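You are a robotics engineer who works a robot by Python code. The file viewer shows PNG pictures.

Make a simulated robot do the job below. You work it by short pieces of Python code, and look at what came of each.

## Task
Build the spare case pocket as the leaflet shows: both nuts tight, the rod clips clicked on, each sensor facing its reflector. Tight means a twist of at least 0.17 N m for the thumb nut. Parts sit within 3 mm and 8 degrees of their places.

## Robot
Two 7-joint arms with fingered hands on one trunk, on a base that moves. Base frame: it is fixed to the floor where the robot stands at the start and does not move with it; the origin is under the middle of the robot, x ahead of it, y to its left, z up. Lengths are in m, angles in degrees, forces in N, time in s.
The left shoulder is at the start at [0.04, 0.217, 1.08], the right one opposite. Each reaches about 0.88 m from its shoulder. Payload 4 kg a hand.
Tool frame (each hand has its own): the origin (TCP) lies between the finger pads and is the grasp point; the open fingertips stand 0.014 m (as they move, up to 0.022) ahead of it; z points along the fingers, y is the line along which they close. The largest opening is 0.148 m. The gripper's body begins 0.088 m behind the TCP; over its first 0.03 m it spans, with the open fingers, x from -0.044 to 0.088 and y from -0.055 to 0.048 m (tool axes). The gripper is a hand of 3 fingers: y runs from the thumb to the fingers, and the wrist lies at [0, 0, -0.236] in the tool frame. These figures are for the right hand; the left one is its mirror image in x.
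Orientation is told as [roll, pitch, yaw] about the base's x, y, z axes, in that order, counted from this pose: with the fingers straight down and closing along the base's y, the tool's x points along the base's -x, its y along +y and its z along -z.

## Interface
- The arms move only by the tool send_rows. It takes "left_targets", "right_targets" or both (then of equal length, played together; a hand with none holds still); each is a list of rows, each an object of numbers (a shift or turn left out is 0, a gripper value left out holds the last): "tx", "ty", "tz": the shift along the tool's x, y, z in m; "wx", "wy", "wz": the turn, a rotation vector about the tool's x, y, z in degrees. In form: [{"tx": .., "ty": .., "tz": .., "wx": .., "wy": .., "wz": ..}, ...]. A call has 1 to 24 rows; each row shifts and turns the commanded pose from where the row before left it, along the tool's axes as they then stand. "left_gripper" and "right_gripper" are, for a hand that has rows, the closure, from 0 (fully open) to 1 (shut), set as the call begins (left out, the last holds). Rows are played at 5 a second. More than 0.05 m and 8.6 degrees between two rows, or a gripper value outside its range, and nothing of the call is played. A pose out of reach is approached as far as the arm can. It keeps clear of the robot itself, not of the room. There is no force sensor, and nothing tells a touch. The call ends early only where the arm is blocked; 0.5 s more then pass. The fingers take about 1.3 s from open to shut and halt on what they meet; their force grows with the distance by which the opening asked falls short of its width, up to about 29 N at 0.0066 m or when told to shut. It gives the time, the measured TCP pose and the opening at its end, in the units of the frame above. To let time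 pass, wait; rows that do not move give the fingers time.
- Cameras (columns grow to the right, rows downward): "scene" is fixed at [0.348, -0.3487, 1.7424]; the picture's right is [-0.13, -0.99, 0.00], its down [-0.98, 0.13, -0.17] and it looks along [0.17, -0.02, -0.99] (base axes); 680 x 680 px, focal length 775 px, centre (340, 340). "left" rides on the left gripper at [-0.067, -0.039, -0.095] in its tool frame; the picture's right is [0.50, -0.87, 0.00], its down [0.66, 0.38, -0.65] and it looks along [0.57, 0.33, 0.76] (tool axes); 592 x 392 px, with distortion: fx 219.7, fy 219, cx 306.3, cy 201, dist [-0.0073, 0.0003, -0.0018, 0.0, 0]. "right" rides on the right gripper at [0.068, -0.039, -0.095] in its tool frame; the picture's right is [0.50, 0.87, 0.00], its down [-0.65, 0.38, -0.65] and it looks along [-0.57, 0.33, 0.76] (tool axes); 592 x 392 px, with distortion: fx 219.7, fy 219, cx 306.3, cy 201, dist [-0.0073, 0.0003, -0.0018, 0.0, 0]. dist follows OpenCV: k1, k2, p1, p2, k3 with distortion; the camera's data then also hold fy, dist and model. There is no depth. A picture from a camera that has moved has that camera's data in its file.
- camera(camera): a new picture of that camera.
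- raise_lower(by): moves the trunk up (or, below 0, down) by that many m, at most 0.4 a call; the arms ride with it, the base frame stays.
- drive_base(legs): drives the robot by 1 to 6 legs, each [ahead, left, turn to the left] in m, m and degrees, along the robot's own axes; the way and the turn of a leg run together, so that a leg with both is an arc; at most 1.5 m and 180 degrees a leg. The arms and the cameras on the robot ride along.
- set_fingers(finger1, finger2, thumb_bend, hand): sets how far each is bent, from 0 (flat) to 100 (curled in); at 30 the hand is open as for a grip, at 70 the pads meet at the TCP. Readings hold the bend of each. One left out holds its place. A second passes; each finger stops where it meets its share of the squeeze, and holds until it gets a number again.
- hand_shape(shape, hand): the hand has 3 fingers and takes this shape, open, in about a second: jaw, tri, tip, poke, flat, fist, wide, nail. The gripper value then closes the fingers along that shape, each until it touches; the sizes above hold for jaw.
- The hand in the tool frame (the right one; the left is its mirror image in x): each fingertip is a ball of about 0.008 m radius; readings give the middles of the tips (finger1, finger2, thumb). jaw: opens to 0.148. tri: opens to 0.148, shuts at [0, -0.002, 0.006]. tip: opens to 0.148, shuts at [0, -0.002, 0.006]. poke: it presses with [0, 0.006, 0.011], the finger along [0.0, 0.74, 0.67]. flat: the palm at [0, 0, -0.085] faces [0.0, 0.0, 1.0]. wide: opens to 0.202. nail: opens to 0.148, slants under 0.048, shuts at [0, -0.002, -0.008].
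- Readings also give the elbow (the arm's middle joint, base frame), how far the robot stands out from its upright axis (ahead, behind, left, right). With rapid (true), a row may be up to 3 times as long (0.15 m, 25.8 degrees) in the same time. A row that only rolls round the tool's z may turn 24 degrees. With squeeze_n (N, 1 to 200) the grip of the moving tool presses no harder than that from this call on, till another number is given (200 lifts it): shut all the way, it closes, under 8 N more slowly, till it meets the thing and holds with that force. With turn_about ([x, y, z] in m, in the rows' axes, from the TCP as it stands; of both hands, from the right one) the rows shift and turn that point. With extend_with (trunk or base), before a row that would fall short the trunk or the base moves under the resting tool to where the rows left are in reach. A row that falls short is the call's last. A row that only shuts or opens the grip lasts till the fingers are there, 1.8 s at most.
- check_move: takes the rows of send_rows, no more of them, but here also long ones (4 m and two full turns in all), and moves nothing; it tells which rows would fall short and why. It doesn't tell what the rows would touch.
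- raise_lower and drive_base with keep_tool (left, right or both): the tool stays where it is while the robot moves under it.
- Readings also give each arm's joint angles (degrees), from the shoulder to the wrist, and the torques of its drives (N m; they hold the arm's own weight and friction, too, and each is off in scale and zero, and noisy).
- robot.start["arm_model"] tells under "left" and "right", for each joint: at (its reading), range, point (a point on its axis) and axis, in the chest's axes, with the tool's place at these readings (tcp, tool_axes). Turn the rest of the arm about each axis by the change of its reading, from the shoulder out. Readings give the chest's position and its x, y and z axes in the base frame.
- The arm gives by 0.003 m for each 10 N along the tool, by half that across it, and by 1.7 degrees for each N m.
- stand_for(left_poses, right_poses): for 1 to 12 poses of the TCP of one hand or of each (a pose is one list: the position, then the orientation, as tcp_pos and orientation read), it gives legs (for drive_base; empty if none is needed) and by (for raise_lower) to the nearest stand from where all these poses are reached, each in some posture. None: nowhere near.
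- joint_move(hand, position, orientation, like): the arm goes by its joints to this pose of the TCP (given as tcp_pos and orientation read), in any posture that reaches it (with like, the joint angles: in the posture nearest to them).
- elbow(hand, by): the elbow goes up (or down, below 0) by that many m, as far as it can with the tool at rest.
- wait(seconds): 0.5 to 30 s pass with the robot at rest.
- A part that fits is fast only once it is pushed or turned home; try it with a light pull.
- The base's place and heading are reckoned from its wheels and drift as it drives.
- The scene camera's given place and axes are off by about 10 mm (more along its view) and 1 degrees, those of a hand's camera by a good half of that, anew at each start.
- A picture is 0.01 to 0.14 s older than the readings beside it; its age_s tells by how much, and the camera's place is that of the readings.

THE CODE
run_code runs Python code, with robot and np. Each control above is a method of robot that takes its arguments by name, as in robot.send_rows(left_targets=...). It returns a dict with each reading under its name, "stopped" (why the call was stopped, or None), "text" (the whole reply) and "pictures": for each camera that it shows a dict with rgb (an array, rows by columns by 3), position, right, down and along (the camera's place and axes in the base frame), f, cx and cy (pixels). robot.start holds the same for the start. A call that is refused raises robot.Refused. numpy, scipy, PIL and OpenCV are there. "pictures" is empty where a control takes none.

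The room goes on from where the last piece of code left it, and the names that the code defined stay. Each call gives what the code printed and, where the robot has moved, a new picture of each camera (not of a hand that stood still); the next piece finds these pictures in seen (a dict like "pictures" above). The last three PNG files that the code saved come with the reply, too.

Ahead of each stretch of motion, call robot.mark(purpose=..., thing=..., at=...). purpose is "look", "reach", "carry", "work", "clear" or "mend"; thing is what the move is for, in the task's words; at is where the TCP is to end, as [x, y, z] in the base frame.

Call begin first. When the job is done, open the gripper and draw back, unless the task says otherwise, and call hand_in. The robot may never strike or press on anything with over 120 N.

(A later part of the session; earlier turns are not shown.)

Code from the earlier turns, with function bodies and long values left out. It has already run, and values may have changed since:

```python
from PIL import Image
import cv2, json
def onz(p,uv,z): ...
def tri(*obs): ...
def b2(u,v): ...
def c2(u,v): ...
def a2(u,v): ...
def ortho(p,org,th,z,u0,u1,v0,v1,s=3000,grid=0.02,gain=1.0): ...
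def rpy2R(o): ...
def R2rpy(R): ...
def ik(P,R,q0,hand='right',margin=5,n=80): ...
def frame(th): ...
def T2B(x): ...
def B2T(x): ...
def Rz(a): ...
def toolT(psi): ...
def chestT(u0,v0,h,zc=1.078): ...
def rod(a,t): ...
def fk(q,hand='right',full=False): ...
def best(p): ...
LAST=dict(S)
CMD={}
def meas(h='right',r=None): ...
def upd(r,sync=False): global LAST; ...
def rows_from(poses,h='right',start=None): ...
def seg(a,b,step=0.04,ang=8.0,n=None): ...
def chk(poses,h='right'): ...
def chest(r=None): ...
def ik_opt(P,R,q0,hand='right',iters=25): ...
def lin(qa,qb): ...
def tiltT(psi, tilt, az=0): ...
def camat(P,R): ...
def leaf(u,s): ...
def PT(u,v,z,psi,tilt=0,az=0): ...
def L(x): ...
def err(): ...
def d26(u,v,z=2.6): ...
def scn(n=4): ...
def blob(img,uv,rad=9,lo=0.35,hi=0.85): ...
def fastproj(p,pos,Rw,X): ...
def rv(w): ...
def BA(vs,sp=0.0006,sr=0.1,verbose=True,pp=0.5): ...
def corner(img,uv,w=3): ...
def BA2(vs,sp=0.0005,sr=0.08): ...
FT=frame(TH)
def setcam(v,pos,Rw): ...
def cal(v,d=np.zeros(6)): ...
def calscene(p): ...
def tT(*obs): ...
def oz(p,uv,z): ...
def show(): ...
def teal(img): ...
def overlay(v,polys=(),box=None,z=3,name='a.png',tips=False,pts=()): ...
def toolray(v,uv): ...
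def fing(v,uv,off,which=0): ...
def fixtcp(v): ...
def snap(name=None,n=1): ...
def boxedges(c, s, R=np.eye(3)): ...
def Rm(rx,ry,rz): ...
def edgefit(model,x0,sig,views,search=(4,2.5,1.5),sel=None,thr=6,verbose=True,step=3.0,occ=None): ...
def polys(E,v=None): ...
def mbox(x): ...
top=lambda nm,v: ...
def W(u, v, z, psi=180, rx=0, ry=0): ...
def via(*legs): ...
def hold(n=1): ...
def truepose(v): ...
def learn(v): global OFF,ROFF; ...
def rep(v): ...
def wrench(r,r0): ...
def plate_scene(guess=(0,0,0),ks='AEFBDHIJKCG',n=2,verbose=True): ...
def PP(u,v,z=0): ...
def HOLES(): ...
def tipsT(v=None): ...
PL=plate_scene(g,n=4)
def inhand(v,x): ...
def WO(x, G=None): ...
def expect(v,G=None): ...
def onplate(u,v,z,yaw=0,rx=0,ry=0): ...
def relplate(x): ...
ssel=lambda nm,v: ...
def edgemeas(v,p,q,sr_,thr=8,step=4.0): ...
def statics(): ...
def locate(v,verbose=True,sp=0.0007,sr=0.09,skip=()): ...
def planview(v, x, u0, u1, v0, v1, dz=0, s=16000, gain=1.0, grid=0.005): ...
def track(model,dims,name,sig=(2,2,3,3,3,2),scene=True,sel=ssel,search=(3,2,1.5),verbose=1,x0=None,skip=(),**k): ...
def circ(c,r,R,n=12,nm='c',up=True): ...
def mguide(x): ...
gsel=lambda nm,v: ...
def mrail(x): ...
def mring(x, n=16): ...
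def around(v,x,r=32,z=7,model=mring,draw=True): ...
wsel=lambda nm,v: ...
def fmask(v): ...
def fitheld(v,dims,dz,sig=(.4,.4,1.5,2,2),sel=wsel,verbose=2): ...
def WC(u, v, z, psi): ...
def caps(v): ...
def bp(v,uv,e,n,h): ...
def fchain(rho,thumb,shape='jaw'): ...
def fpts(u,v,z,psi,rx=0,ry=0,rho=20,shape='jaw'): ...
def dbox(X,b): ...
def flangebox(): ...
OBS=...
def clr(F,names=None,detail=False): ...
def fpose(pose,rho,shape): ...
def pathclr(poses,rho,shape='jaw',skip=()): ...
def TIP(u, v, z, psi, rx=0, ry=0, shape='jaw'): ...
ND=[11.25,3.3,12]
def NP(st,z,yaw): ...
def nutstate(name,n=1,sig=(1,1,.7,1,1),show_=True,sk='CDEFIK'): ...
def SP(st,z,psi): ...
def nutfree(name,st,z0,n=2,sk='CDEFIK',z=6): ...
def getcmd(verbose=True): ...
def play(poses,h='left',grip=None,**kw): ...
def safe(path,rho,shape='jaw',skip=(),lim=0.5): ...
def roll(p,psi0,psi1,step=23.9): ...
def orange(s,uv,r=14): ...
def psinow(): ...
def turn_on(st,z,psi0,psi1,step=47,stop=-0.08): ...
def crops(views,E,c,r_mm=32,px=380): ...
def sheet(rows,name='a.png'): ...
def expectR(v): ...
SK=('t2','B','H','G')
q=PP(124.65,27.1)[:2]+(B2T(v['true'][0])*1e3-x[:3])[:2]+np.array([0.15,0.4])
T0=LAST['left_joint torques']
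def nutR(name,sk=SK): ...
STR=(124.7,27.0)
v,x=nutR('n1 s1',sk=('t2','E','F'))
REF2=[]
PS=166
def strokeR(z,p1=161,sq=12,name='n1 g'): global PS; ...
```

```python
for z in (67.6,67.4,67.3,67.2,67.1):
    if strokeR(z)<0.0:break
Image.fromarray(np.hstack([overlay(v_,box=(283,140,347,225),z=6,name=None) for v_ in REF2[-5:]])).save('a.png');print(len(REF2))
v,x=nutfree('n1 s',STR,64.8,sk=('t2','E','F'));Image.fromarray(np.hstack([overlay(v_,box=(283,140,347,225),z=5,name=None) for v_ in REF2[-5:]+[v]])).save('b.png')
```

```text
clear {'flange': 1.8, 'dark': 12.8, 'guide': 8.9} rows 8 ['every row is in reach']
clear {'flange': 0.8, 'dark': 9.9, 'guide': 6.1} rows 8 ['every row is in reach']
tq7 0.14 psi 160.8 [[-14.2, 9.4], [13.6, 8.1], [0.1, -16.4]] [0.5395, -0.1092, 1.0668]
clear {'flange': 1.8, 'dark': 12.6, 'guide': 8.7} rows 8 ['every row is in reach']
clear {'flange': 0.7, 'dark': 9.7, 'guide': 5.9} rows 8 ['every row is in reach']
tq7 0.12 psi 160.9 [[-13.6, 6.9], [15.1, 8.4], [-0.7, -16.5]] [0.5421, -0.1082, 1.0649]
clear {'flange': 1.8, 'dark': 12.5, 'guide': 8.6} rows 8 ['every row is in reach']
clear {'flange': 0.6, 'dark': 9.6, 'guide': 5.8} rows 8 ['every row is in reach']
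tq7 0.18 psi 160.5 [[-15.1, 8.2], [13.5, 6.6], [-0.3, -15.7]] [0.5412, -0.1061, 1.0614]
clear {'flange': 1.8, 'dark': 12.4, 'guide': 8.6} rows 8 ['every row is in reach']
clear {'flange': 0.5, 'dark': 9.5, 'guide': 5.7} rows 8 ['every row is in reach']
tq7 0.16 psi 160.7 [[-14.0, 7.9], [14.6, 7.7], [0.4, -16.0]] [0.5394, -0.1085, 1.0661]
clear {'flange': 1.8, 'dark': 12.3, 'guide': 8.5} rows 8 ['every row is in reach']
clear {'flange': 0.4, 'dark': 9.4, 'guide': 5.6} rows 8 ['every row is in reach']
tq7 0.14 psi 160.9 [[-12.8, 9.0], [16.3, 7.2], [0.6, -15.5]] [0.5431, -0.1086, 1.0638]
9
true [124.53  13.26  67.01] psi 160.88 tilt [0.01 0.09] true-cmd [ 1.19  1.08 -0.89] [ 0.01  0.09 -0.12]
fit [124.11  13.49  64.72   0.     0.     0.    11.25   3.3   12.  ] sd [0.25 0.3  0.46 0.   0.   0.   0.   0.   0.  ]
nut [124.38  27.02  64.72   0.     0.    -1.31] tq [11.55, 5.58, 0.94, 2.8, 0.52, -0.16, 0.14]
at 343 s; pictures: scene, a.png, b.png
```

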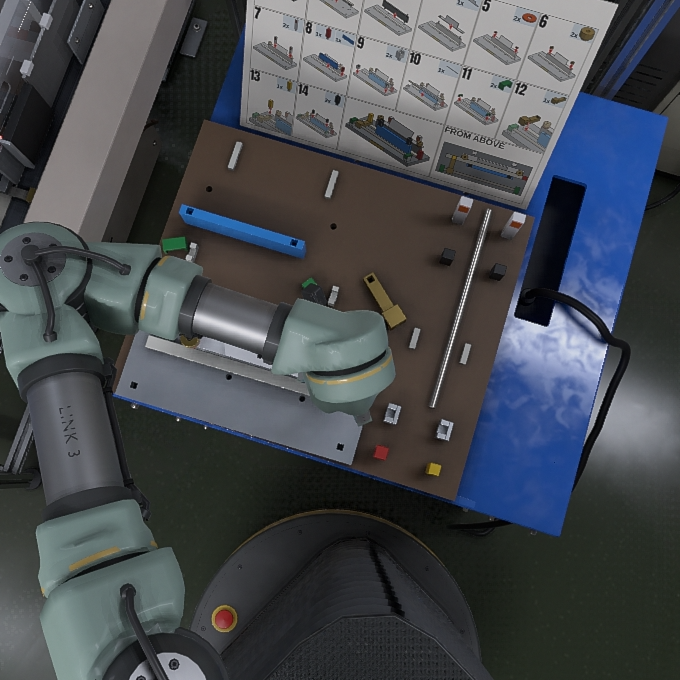

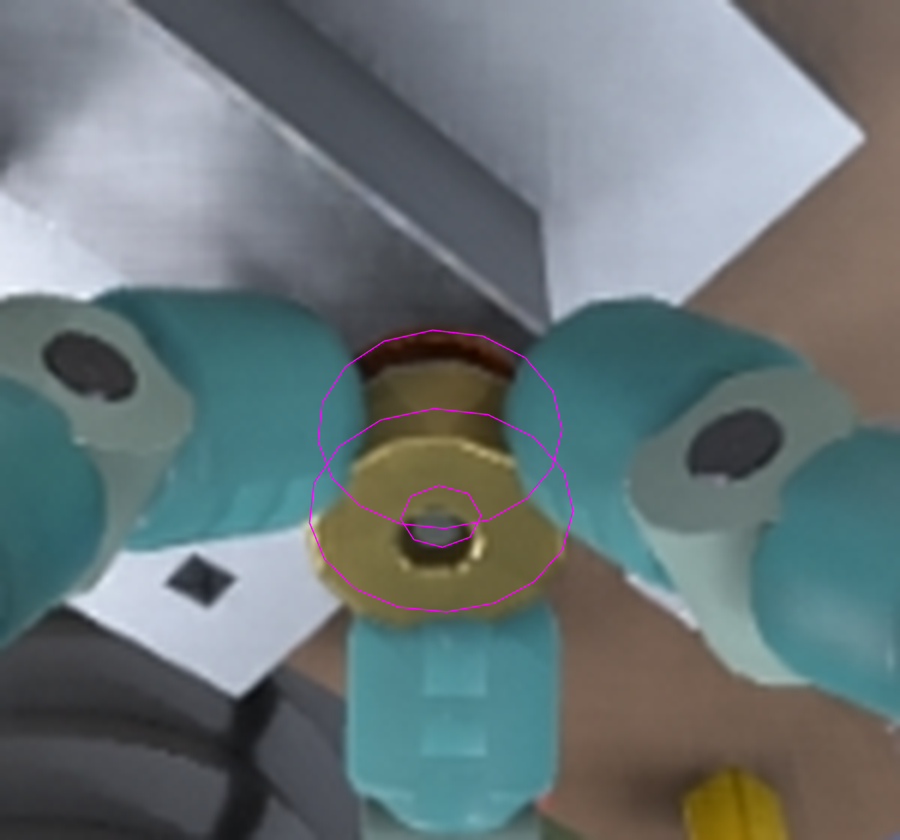

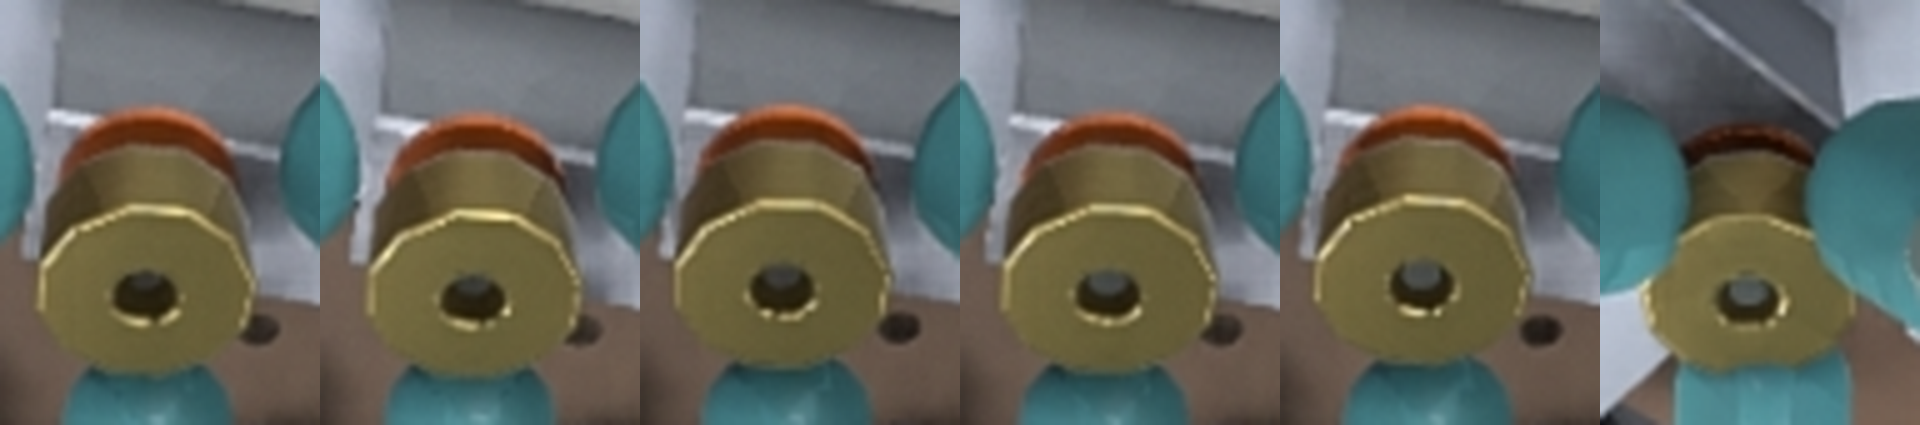

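```python
print(plate_scene(PL,n=3))
play(hold(1),grip=0.80,squeeze_n=200)
path=roll(PP(*STR,67.1),161,226)+[SP(STR,64.3,228)];play(safe(path,23,lim=0.3))
v,x=nutfree('n1 g11',STR,64.8,sk=('t2',));vb=v
play(hold(1),grip=1.0,squeeze_n=200);show();print(LAST['left_joint torques'])
va=snap('n1 t0')
play(safe(roll(PP(*STR,64.3),228,204),17));print(LAST['left_joint torques'][6])
a=turn_on(STR,64.3,204,162,step=14,stop=-0.17)
v=snap('n1 t1')
Image.fromarray(np.hstack([overlay(v_,box=(270,135,360,235),z=7,name=None) for v_ in (vb,va,v)])).save('b.png')
```

```text
plate [  0.42 -16.32   1.31] n 4 res 0.29
[  0.4234 -16.3193   1.3111]
clear {'flange': 5.3, 'dark': 9.4, 'guide': 3.1} rows 4 ['every row is in reach']
true [124.37  13.36  64.34] psi 227.96 tilt [-0.22  0.15] true-cmd [ 1.04  1.18 -0.76] [-0.22  0.15 -0.04]
fit [125.51  13.36  65.31   0.     0.     0.    11.25   3.3   12.  ] sd [0.18 0.09 0.24 0.   0.   0.   0.   0.   0.  ]
nut [125.77  26.85  65.31   0.     0.    -1.31] tq [10.75, 6.96, 1.48, 2.22, 0.01, -0.15, 0.17]
shape jaw w 0.0178 bend [66.0, 66.0, 65.0] tips [[-13.0, 8.3, 4.9], [14.5, 9.4, 5.4], [0.6, -15.0, 5.2]]
[11.46, 8.21, 1.61, 2.44, 0.41, -0.1, 0.26]
clear {'flange': 15.6, 'dark': 7.3, 'guide': 3.0} rows 2 ['every row is in reach']
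0.14
clear {'flange': 5.5, 'dark': 6.6, 'guide': 2.8} rows 2 ['every row is in reach']
psi 190 read 190.3 tq7 -0.06 [[-10.8, 9.2], [13.4, 7.0], [-0.4, -16.5]]
psi 176 read 176.2 tq7 -0.04 [[-10.2, 8.1], [13.4, 7.0], [-0.4, -16.5]]
psi 162 read 162.3 tq7 -0.12 [[-10.2, 8.1], [13.4, 7.0], [-0.4, -16.5]]
at 352 s; pictures: scene, left, a.png, b.png
```

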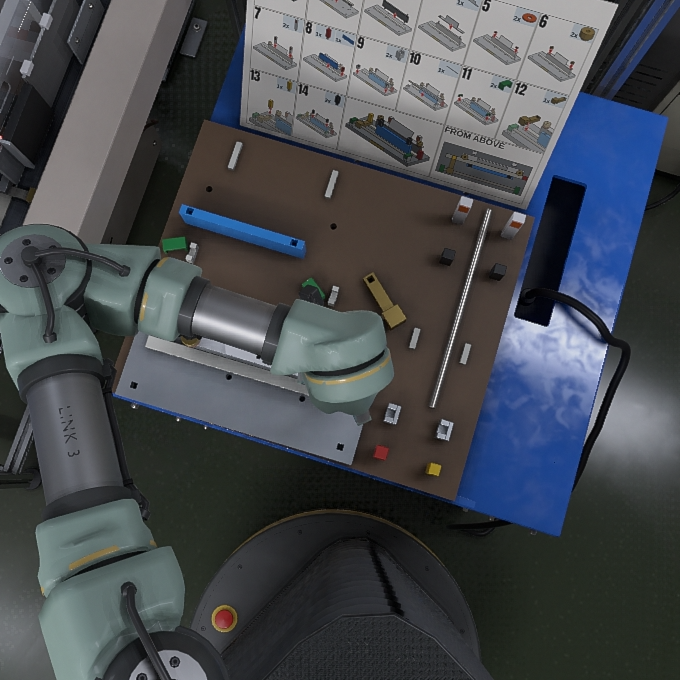

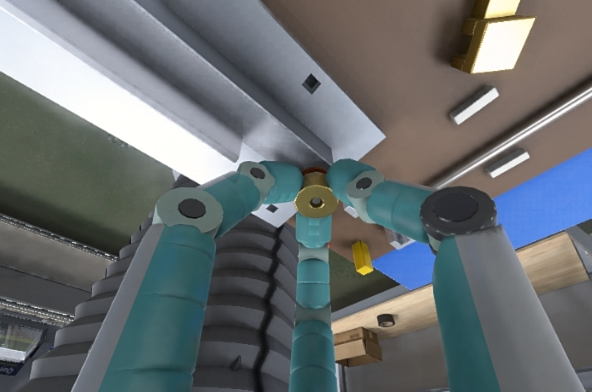

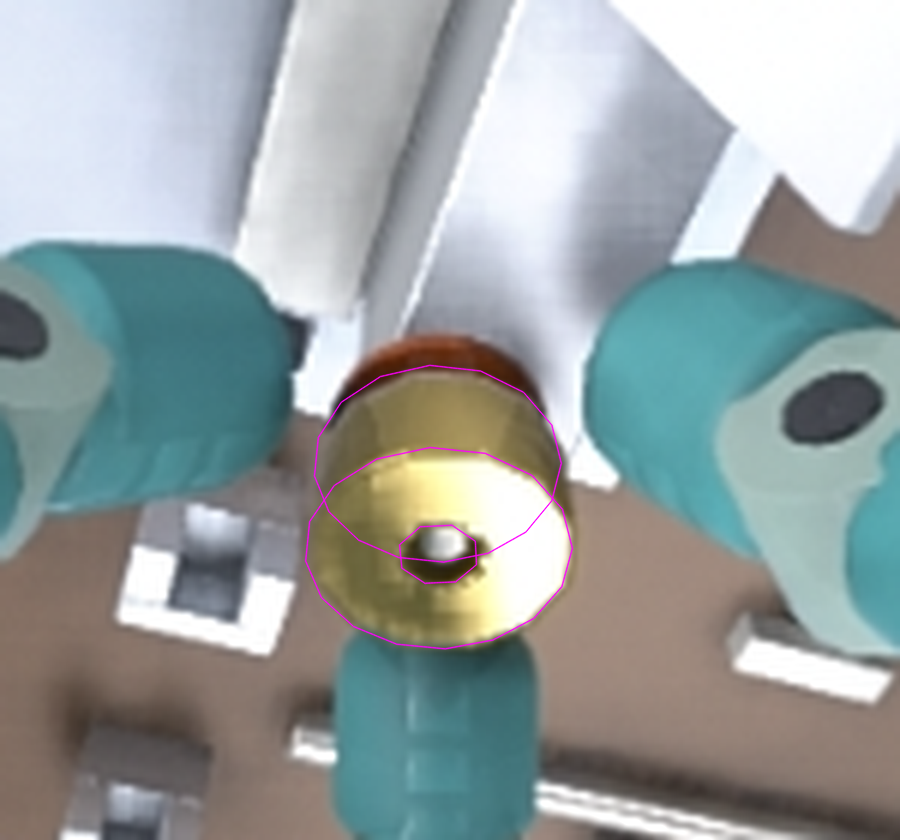

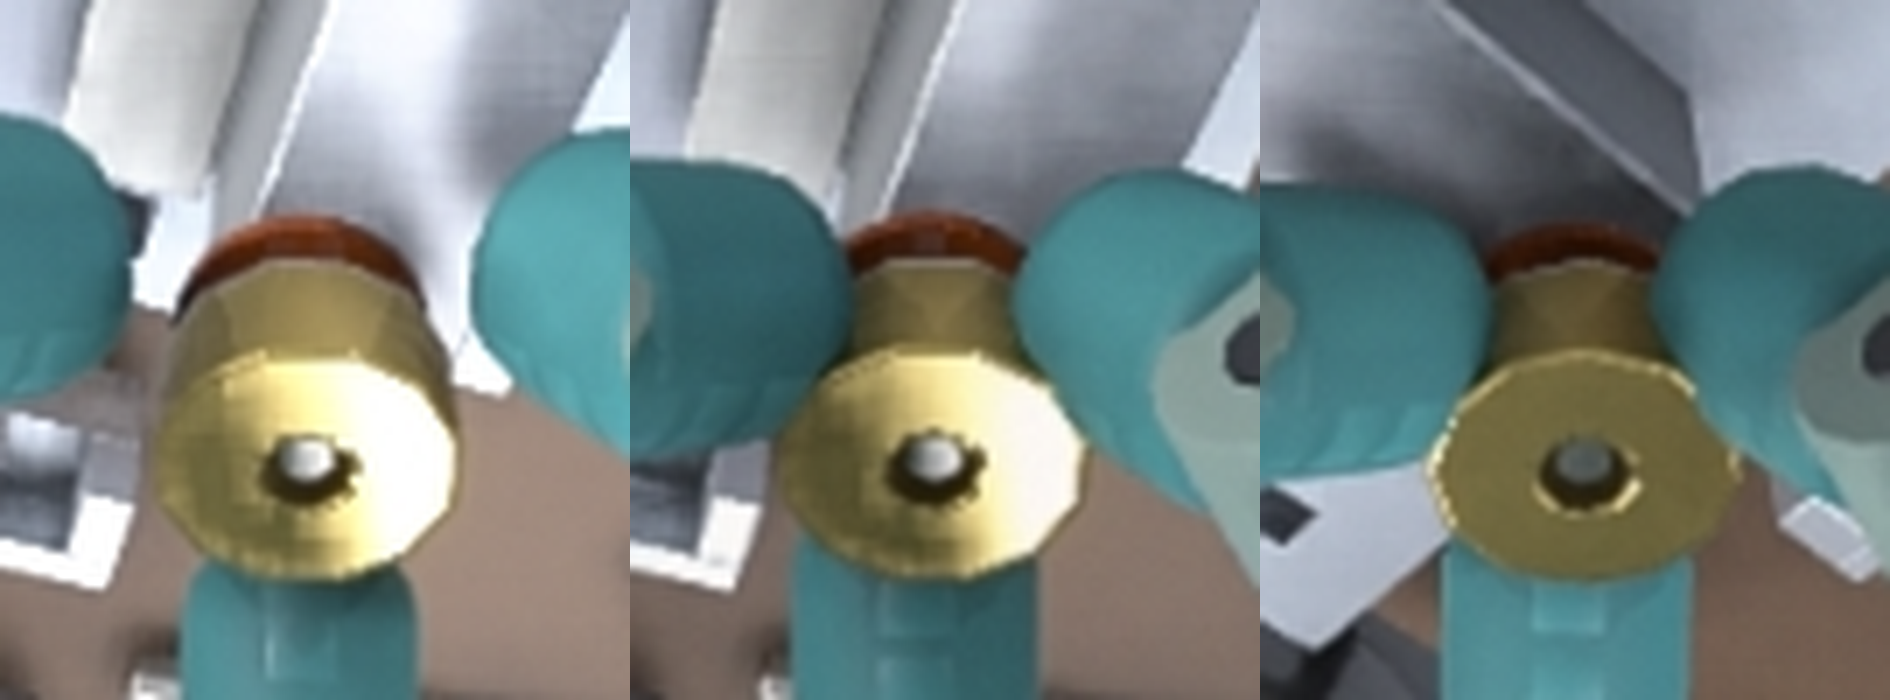

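```python
play(hold(1),grip=0.80,squeeze_n=200)
play(safe(roll(PP(*STR,64.3),162,209),23,lim=0.3));vb=snap('n1 t2');print(LAST['left_joint torques'][6])
play(hold(1),grip=1.0,squeeze_n=200);show();va=snap('n1 t3')
play(safe(roll(PP(*STR,64.3),209,187),17));print(LAST['left_joint torques'][6],psinow())
a=turn_on(STR,64.3,187,163,step=12,stop=-0.19)
v=snap('n1 t4')
Image.fromarray(np.hstack([overlay(v_,box=(270,135,360,235),z=7,name=None) for v_ in (vb,va,v)])).save('b.png')
```

```text
clear {'flange': 5.3, 'dark': 6.6, 'guide': 2.8} rows 2 ['every row is in reach']
0.12
shape jaw w 0.0169 bend [67.0, 66.0, 65.0] tips [[-11.8, 6.8, 6.1], [13.8, 8.1, 5.6], [-0.6, -15.8, 6.0]]
clear {'flange': 19.0, 'dark': 7.0, 'guide': 3.1} rows 1 ['every row is in reach']
-0.03 187.41270677351514
clear {'flange': 6.1, 'dark': 6.6, 'guide': 2.8} rows 2 ['every row is in reach']
psi 175 read 175.8 tq7 -0.12 [[-8.6, 8.2], [18.5, 5.4], [-0.2, -15.2]]
psi 163 read 164.2 tq7 -0.25 [[-9.5, 7.6], [19.5, 6.2], [-1.0, -14.5]]
at 360 s; pictures: scene, b.png
```

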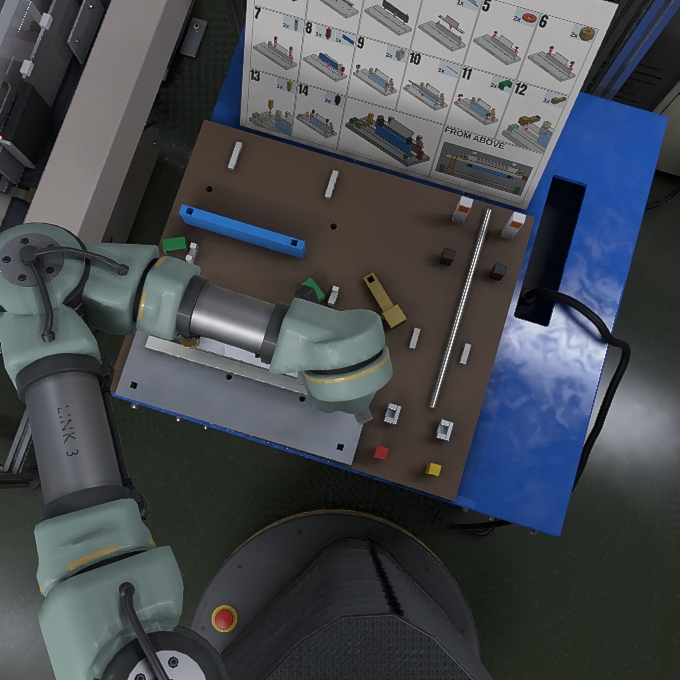

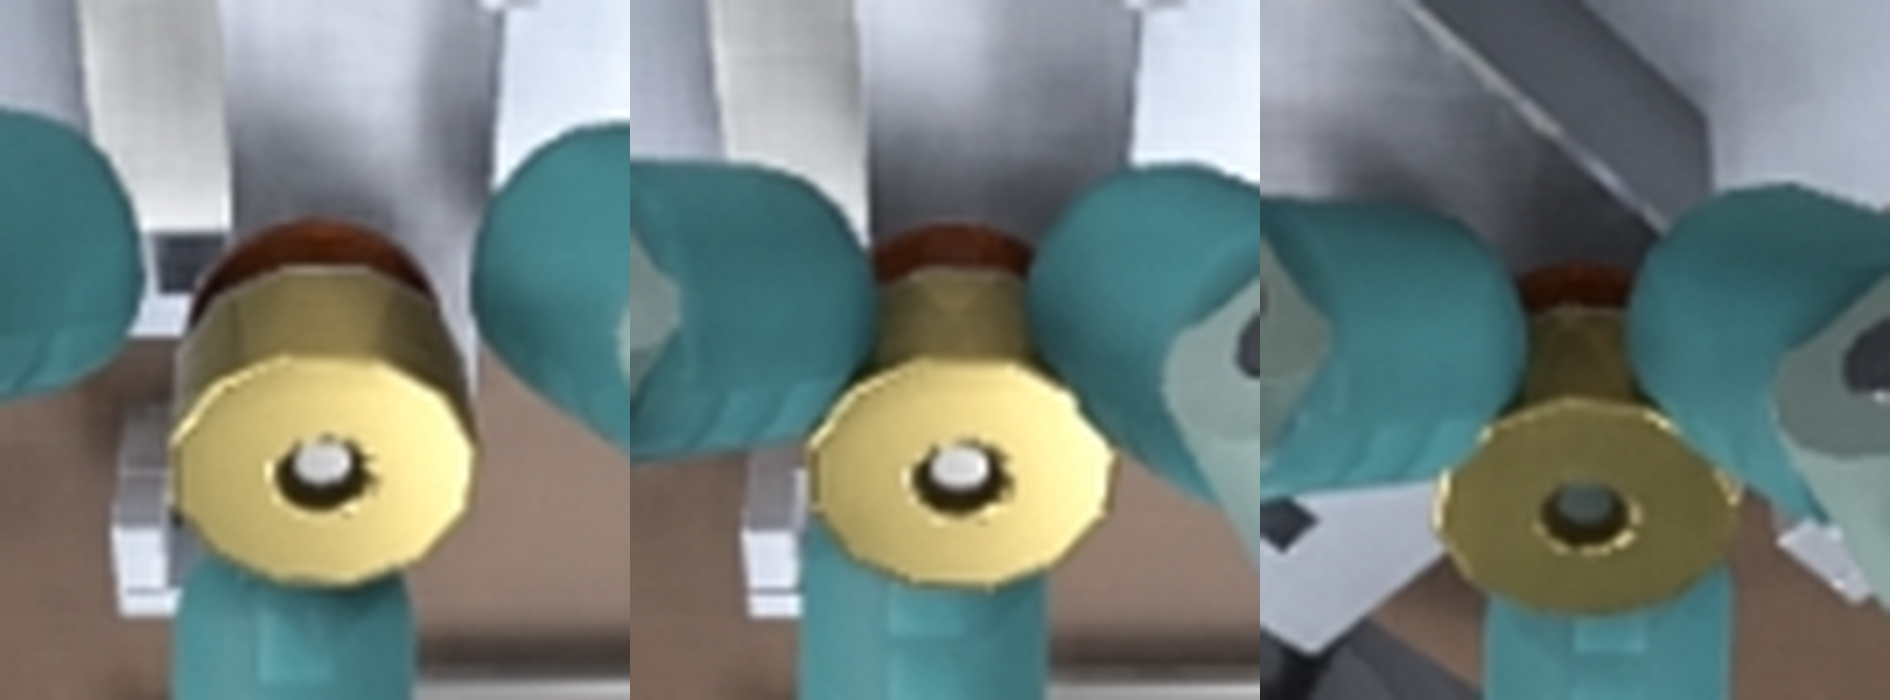

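```python
OBS['nutR']=np.r_[onplate(*STR,65),22,22,16]
robot.mark(purpose="clear",thing="thumb nut",at=L(SP(STR,85,160)[0]))
play(hold(1),grip=0.79,squeeze_n=200);show()
v,x=nutfree('n1 done',STR,64.8,sk=('t2','E','F'))
OFF=np.array([0.8,1.1,-1.2])
play(safe(via((SP(STR,80,164),16),(W(135,40,96,158),30)),24,skip=('nutR',)))
robot.mark(purpose="reach",thing="reflector post",at=L(TIP(200.4,286.4,48,120)[0]))
path=via((W(192,260,90,124),42),(TIP(200.4,286,70,120),30))
play(safe(path,24));show();print(LAST['left_joint angles'],LAST['left_elbow'])
v=locate(snap('pre r1',2),skip='CDEFIK');rep(v)
x=edgefit(mbox,OBS['r1'],[1,1,1,0,0,2,.3,.3,0],[v],search=(3,2,1.2),step=1.5)
overlay(v,polys(mbox(x)),box=(220,80,400,260),z=5,tips=True);print(plate_scene(PL,n=3))
Image.fromarray(v['rgb']).resize((592*3,392*3),Image.LANCZOS).save('b.png')
```

```text
shape jaw w 0.0309 bend [61.0, 62.0, 62.0] tips [[-21.1, 11.9, 6.3], [19.8, 11.1, 5.9], [-0.1, -23.9, 5.6]]
true [123.87  12.73  64.7 ] psi 163.05 tilt [-0.05  0.26] true-cmd [ 0.53  0.54 -0.4 ] [-0.05  0.26  0.05]
fit [125.52  13.37  65.28   0.     0.     0.    11.25   3.3   12.  ] sd [0.14 0.13 0.25 0.   0.   0.   0.   0.   0.  ]
nut [125.78  26.86  65.28   0.     0.    -1.31] tq [10.9, 6.36, 1.23, 2.34, 0.04, -0.21, 0.2]
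clear {'flange': 4.7, 'dark': 8.9, 'guide': 5.1} rows 4 ['every row is in reach']
clear {'flange': 21.9, 'r1': 13.3, 'nutR': 21.5} rows 8 ['every row is in reach']
shape jaw w 0.0309 bend [61.0, 62.0, 62.0] tips [[-21.1, 11.9, 6.3], [20.5, 12.1, 6.2], [-0.1, -23.9, 5.6]]
[77.1, 38.5, -82.8, 55.4, -129.1, 100.7, -46.9] [0.5325, -0.3098, 1.0863]
pre r1 {'H': 0.11, 't3': 0.13, 't4': 0.14} R(31)-0.13 B(37)-0.14 L(10)-0.00 d [-0.43 -0.76 -0.24] sd [0.31 0.43 0.39]
true [201.43 285.39  76.38] psi 119.88 tilt [-0.05  0.29] true-cmd [ 1.83  0.49 -0.42] [-0.05  0.29 -0.12]
fit [200.5  283.35  54.76   0.     0.     1.04  15.9   11.97  72.  ] sd [0.04 0.32 0.51 0.   0.   0.45 0.09 0.17 0.  ]
plate [  0.47 -16.45   1.29] n 4 res 0.24
[  0.4709 -16.4476   1.2943]
at 365 s; pictures: scene, left, a.png, b.png
```

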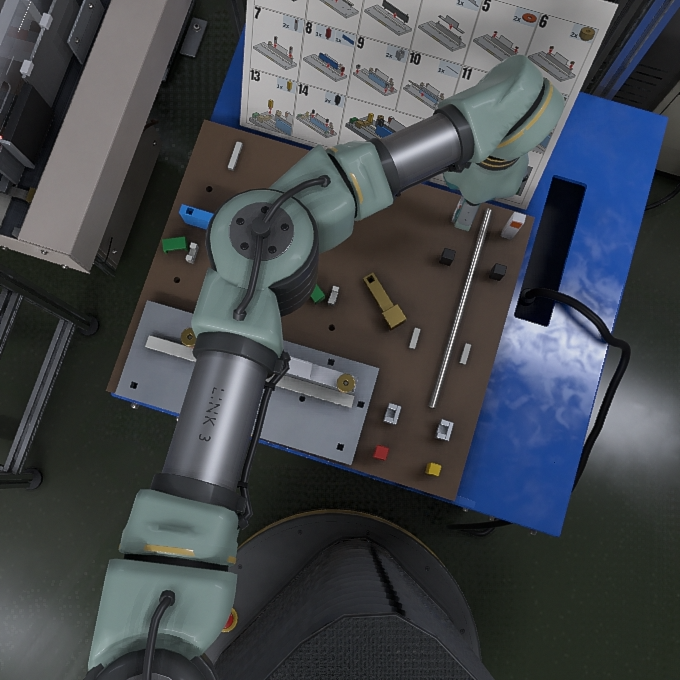

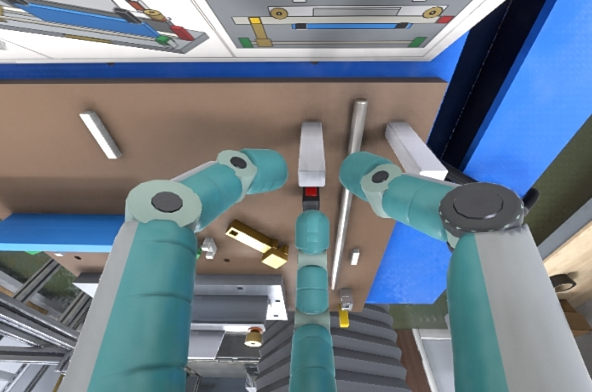

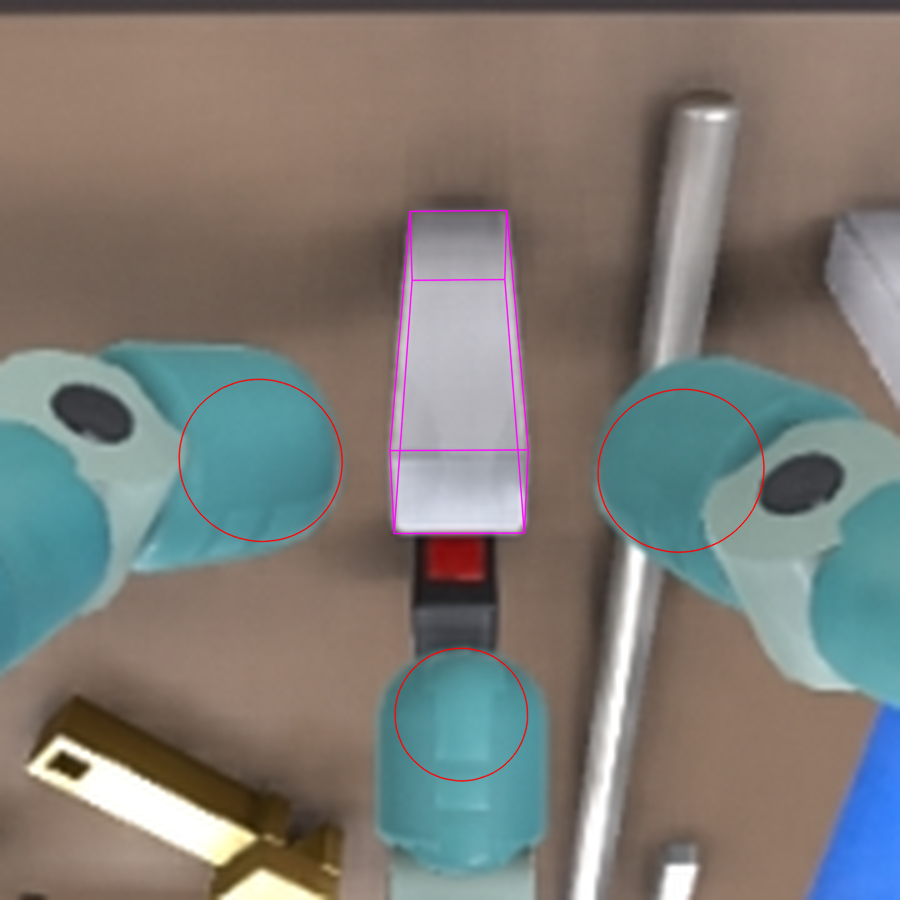

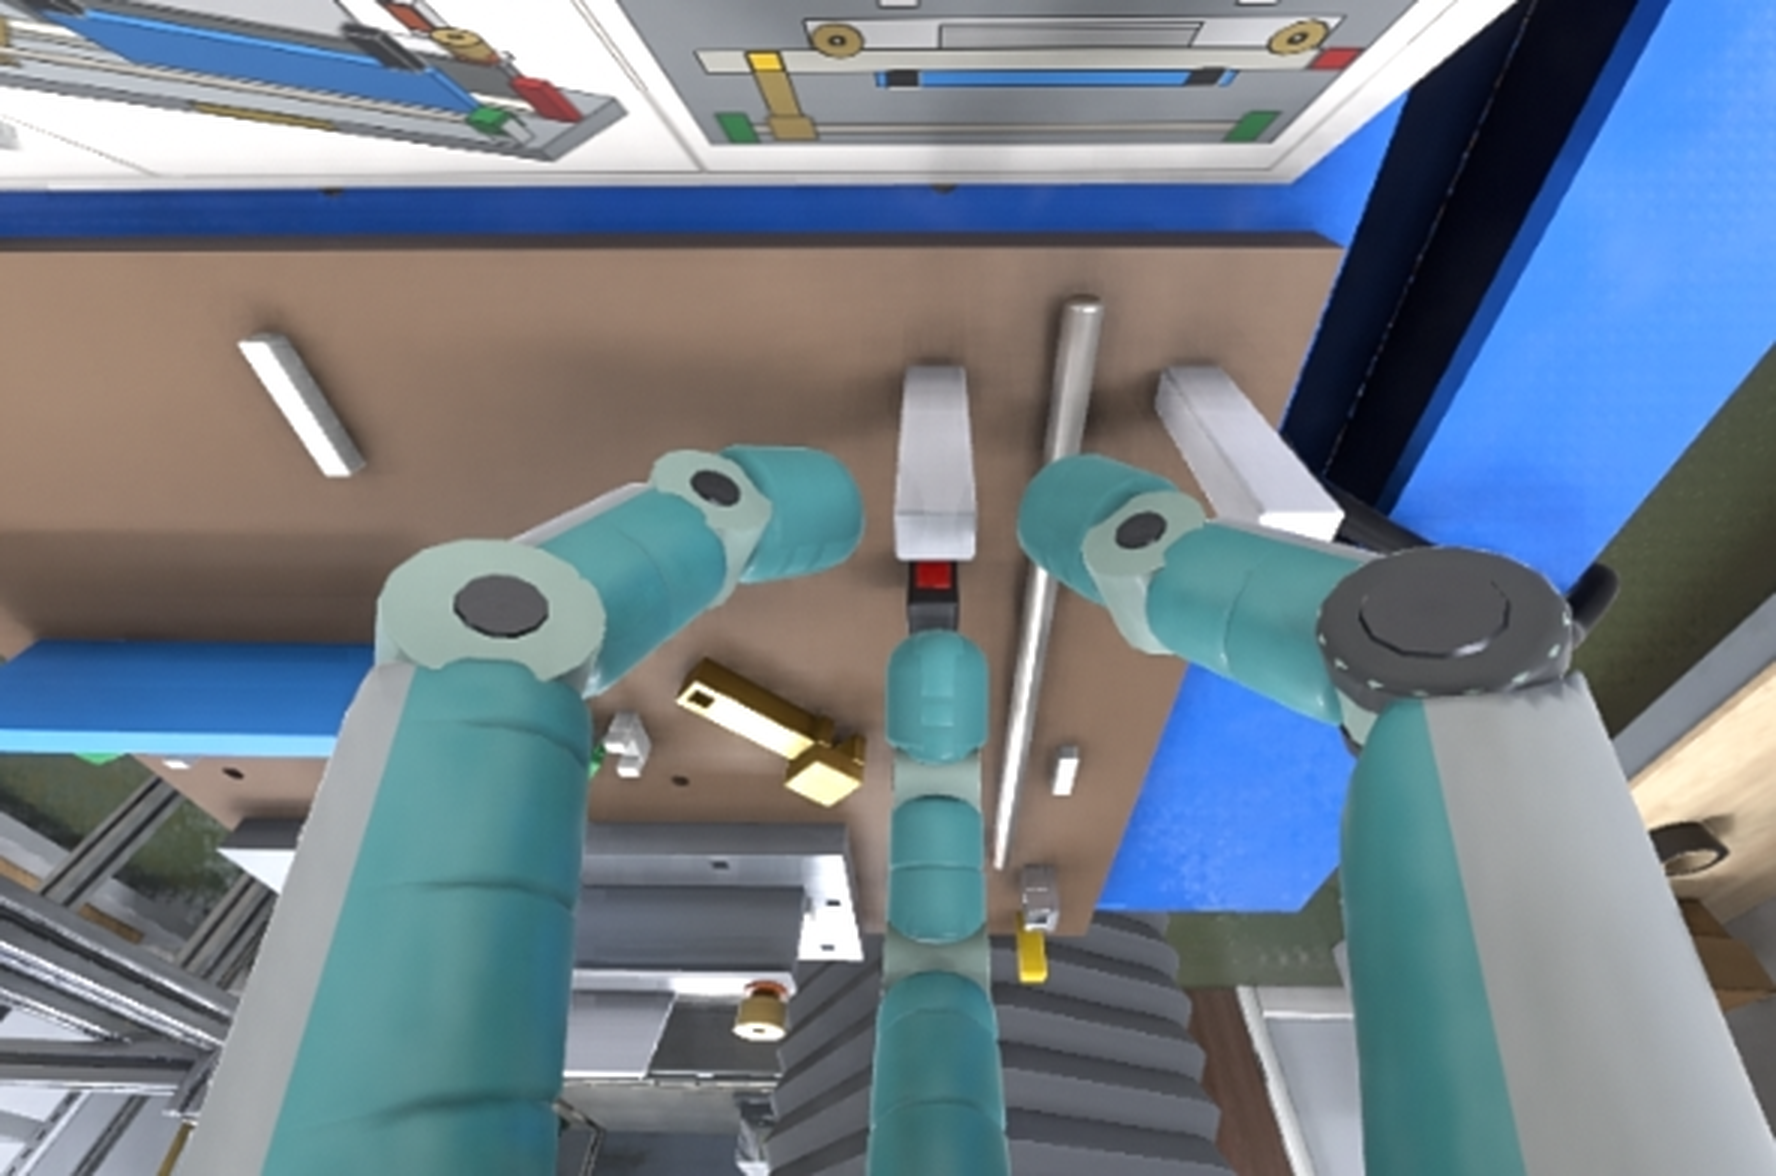

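```python
vr=v;xr1=x.copy()
# undistorted crop of the panel, then a homography from known parts
K=np.array([[vr['f'],0,vr['cx']],[0,vr['fy'],vr['cy']],[0,0,1]]);und=cv2.undistort(vr['rgb'],K,np.array(vr['dist'],float))
def U(p):return cv2.undistortPoints(np.array(p,float).reshape(-1,1,2),K,np.array(vr['dist'],float),P=K).reshape(-1,2)
src=U((np.array([(838,40),(1297,38),(903,78),(1207,77),(736,128),(1252,126),(1335,59)])+.5)/3-.5)
dst=np.array([(-75,27),(125,27),(-47,-1.5),(97,-1.5),(-140,-47),(140,-47),(150,13)],float)
Hh,_=cv2.findHomography(src,dst,0);print((cv2.perspectiveTransform(src[None],Hh)[0]-dst).round(1))
S_=5;A_=np.array([[S_,0,180*S_],[0,-S_,70*S_],[0,0,1.]])
im=cv2.warpPerspective(und,A_@Hh,(360*S_,150*S_),flags=cv2.INTER_CUBIC)
for u in range(-170,171,10):cv2.line(im,((u+180)*S_,740),((u+180)*S_,750),(255,0,0),1);cv2.putText(im,str(u),((u+180)*S_-14,735),0,0.38,(255,0,0),1)
for w in range(-70,70,10):cv2.line(im,(0,(70-w)*S_),(10,(70-w)*S_),(255,0,0),1);cv2.putText(im,str(w),(12,(70-w)*S_+4),0,0.4,(255,0,0),1)
Image.fromarray(im).save('a.png');PANEL=im
```

```text
[[ 0.2  0.1]
 [-0.2  0.4]
 [-0.4 -0. ]
 [ 0.3  0. ]
 [ 0.1 -0.1]
 [-0.   0.2]
 [ 0.1 -0.6]]
at 365 s; pictures: a.png
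```

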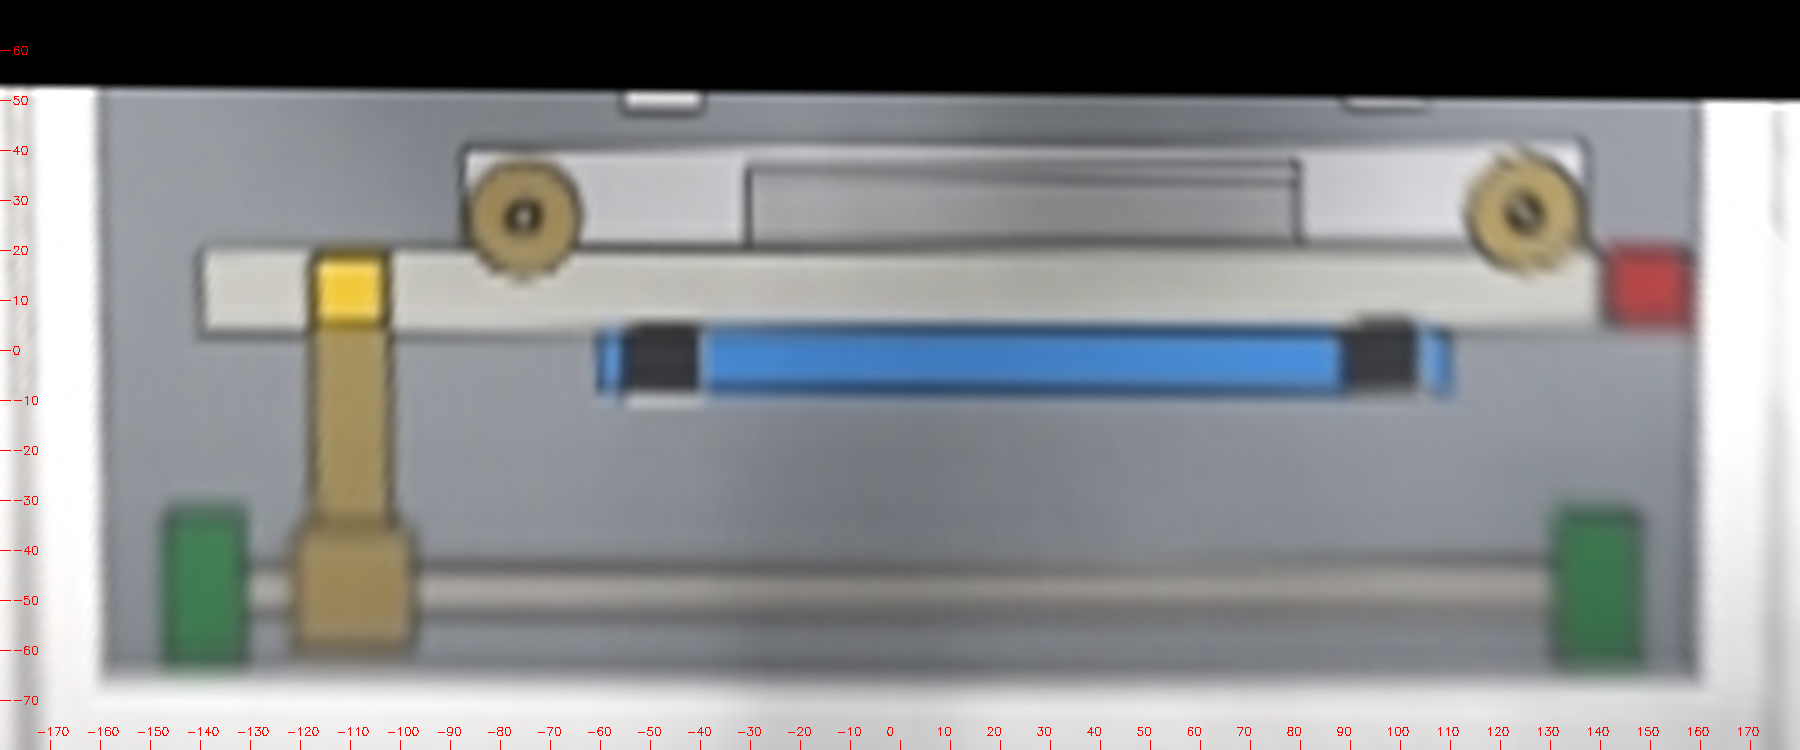

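```python
learn(vr);ROFF=np.zeros(3)
play(safe(via((TIP(200.5,285.8,47.5,120.5),8)),24))
play(hold(1),grip=1.0,squeeze_n=10);show()
v=locate(snap('r1 grip',1),skip='CDEFIK');rep(v)
robot.mark(purpose="carry",thing="reflector post",at=L(TIP(*PP(-47,57.5,65),121.3)[0]))
del OBS['r1']
play(safe(via((TIP(200.5,285.8,63,120.5),5.2),(TIP(198,280,88,120.5),13)),15));show()
RD=[16,12,72]
v=locate(snap('r1 up',2),skip='CDEFIK');rep(v);s=calscene(scn(3));s['name']='sc'
p,psi,w=truepose(v)
x=edgefit(mbox,np.r_[p[0],p[1]-2.3,p[2]+1.5,0,0,0.5,RD],[1.5,1.5,1.5,3,3,3,0,0,0],[v],search=(4,2.5,1.2),step=1.5,verbose=2)
GRIP=inhand(v,x);print(GRIP[0])
overlay(v,polys(mbox(x)),box=(250,80,380,230),z=7);
```

```text
clear {'r1': 6.6} rows 3 ['every row is in reach']
shape jaw w 0.0137 bend [67.0, 67.0, 66.0] tips [[-12.0, 7.8, 4.4], [11.9, 7.8, 6.3], [0.3, -13.8, 5.1]]
r1 grip {'H': 0.25, 't2': 0.51, 't3': 0.14} R(30)0.00 B(39)-0.12 L(21)-0.01 d [-0.17  0.31 -0.04] sd [0.31 0.38 0.34]
true [200.68 285.52  52.61] psi 120.35 tilt [-0.08  0.16] true-cmd [ 2.    0.21 -0.91] [-0.08  0.16 -0.15]
clear {} rows 5 ['every row is in reach']
shape jaw w 0.0137 bend [67.0, 67.0, 66.0] tips [[-12.0, 7.8, 4.4], [11.9, 7.8, 6.3], [0.3, -13.8, 5.1]]
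r1 up {'H': 0.49, 't2': 0.44, 't3': 0.25, 't4': 0.24} R(31)0.00 B(39)-0.11 L(24)0.00 d [ 0.55  0.25 -1.29] sd [0.27 0.37 0.37]
true [199.13 280.19  93.36] psi 120.28 tilt [-0.02  0.04] true-cmd [ 2.95  0.68 -0.66] [-0.02  0.04 -0.22]
fit [198.89 276.81  95.7    1.53   0.15   2.41  16.    12.    72.  ] sd [0.05 0.3  0.36 0.15 0.09 0.61 0.   0.   0.  ]
  r1 up:v+z-(10)-0.06 r1 up:v+z+(10)-0.06 r1 up:u-z+(6)-0.06 r1 up:u+z+(5)-0.07 r1 up:u-v+(26)-0.05 r1 up:u+v+(31)0.07
[ 2.8005  1.9065 -2.3386]
at 369 s; pictures: scene, left, a.png
```

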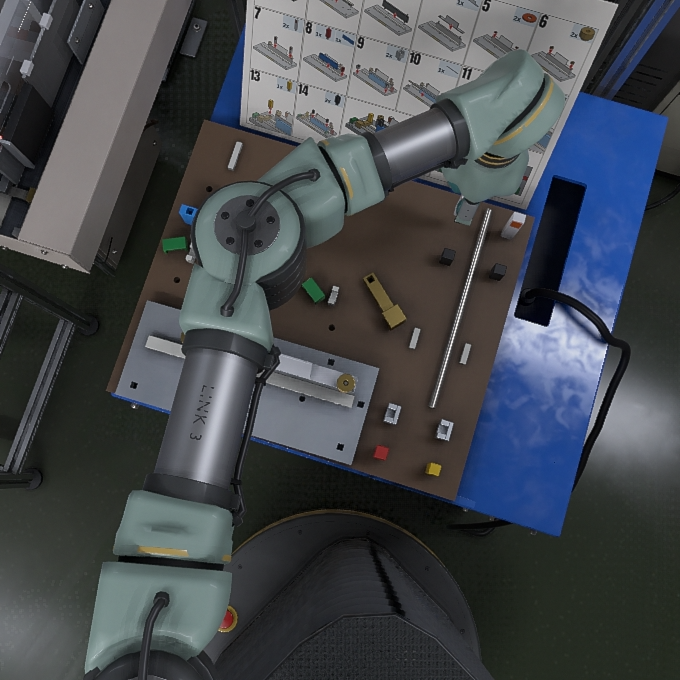

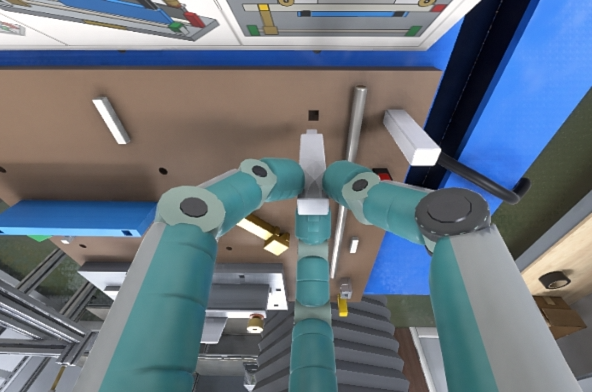

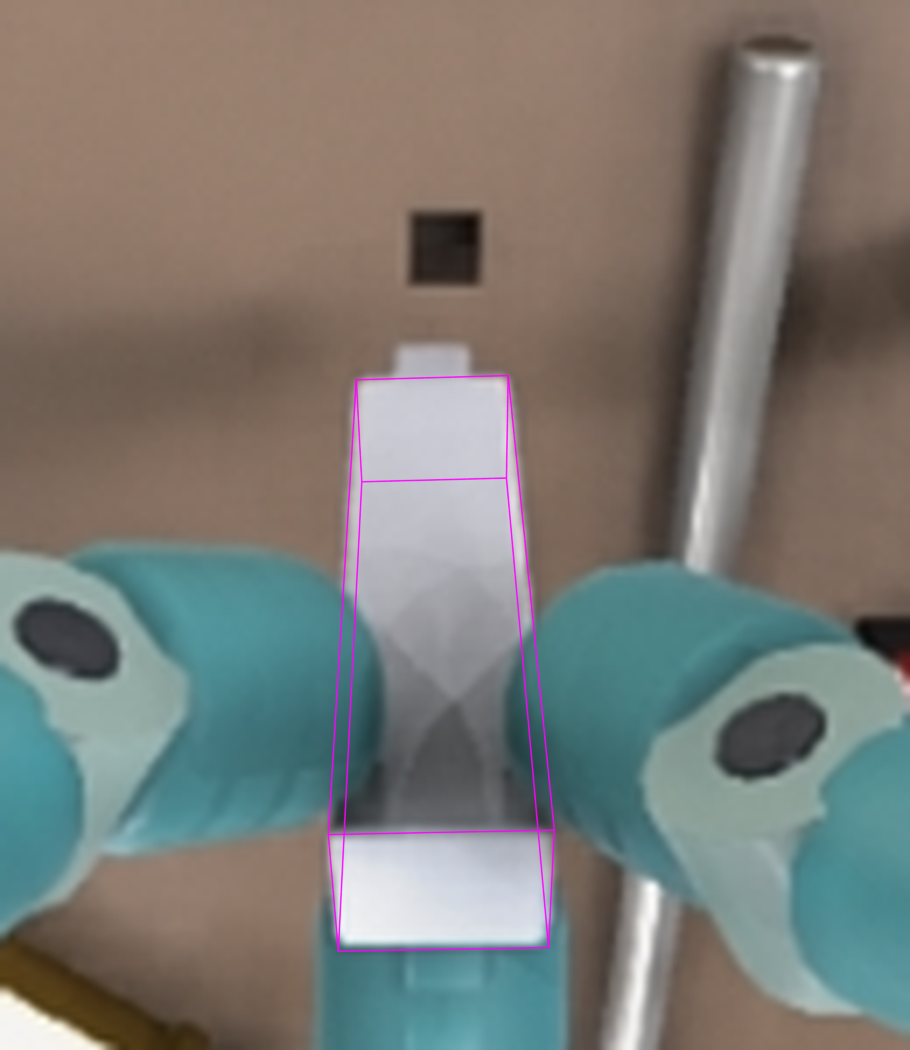

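```python
def mpeg(x):
    E=mbox(x[:9]);R=Rm(*x[3:6]);a,l=x[9:11];c=np.array(x[:3])-R[:,2]*(x[8]+l)
    for p,q,n1,n2,nm in boxedges(c+R[:,2]*l*0.15,[a,a,l*0.3],R):
        if not nm.endswith('z+'):E.append((p,q,n1,n2,'p'+nm))
    return E
def occbox(getx):
    def f(X,cam,v_):
        x=getx();t=np.linspace(0.004,0.3,60);P=X[:,None]+(cam-X)[:,None]*t[None,:,None]
        return (dbox(P.reshape(-1,3),x[:9]).reshape(len(X),-1)<-0.15).any(1)
    return f
x0=np.r_[x,7.8,12]
xp=edgefit(mpeg,x0,[1,1,1,2,2,2,0,0,0,.3,4],[v],search=(2.5,1.2),step=1.0,verbose=2,occ=occbox(lambda:x))
overlay(v,polys(mpeg(xp)),box=(285,100,345,160),z=12);
def heldclr(poses,dims,skip=()):
    # dims: L,W,H(with peg); the held box along the commanded path
    g=np.array([[a*dims[0]/2,b*dims[1]/2,-c*dims[2]] for a in np.linspace(-1,1,max(3,int(dims[0]/6))) for b in np.linspace(-1,1,max(3,int(dims[1]/6))) for c in np.linspace(0,1,8)]);best={}
    ps=[CMD['left']]+list(poses)
    for a,b in zip(ps[:-1],ps[1:]):
        for p in seg(a,b,step=0.005,ang=3):
            R=FT.T@p[1];X=B2T(p[0])*1e3+OFF+R@GRIP[0]+g@(R@GRIP[1]).T
            for k,bx in OBS.items():
                if k not in skip:best[k]=min(best.get(k,99),round(float(dbox(X,bx).min()),1))
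    c={k:d for k,d in best.items() if d<15};print('held',c);assert all(d>0.3 for d in c.values()),'held thing too close'
    return poses
OBS['strip']=np.r_[onplate(0,12.7,8),280,16,8]
GRIP=inhand(v,xp);OFF=np.array([0.7,1.0,-1.2])
path=via((WO([150,225,104,0,0,1]),35),(WO([0,85,106,0,0,1.3]),42),(WO(onplate(-45,60,102)),25),(WO(onplate(-47,55,91)),8))
safe(heldclr(path,[16,12,72+xp[10]]),15);
```

```text
fit [198.9  276.72  95.62   1.57   0.08   2.77  16.    12.    72.     7.92  12.51] sd [0.04 0.25 0.3  0.14 0.07 0.53 0.   0.   0.   0.15 0.36]
  r1 up:v+z-(15)-0.15 r1 up:v+z+(15)-0.05 r1 up:u-z+(8)-0.04 r1 up:u+z+(8)-0.05 r1 up:u-v+(38)-0.06 r1 up:u+v+(46)-0.05 r1 up:pv+z-(7)-0.04 r1 up:pu-v+(3)0.04 r1 up:pu+v+(3)0.09
held {'guide': 8.0, 'plate': 6.5, 'nutL': 14.2}
clear {'flange': 8.8, 'nutL': 17.4} rows 13 ['every row is in reach']
at 369 s; pictures: scene, a.png
```

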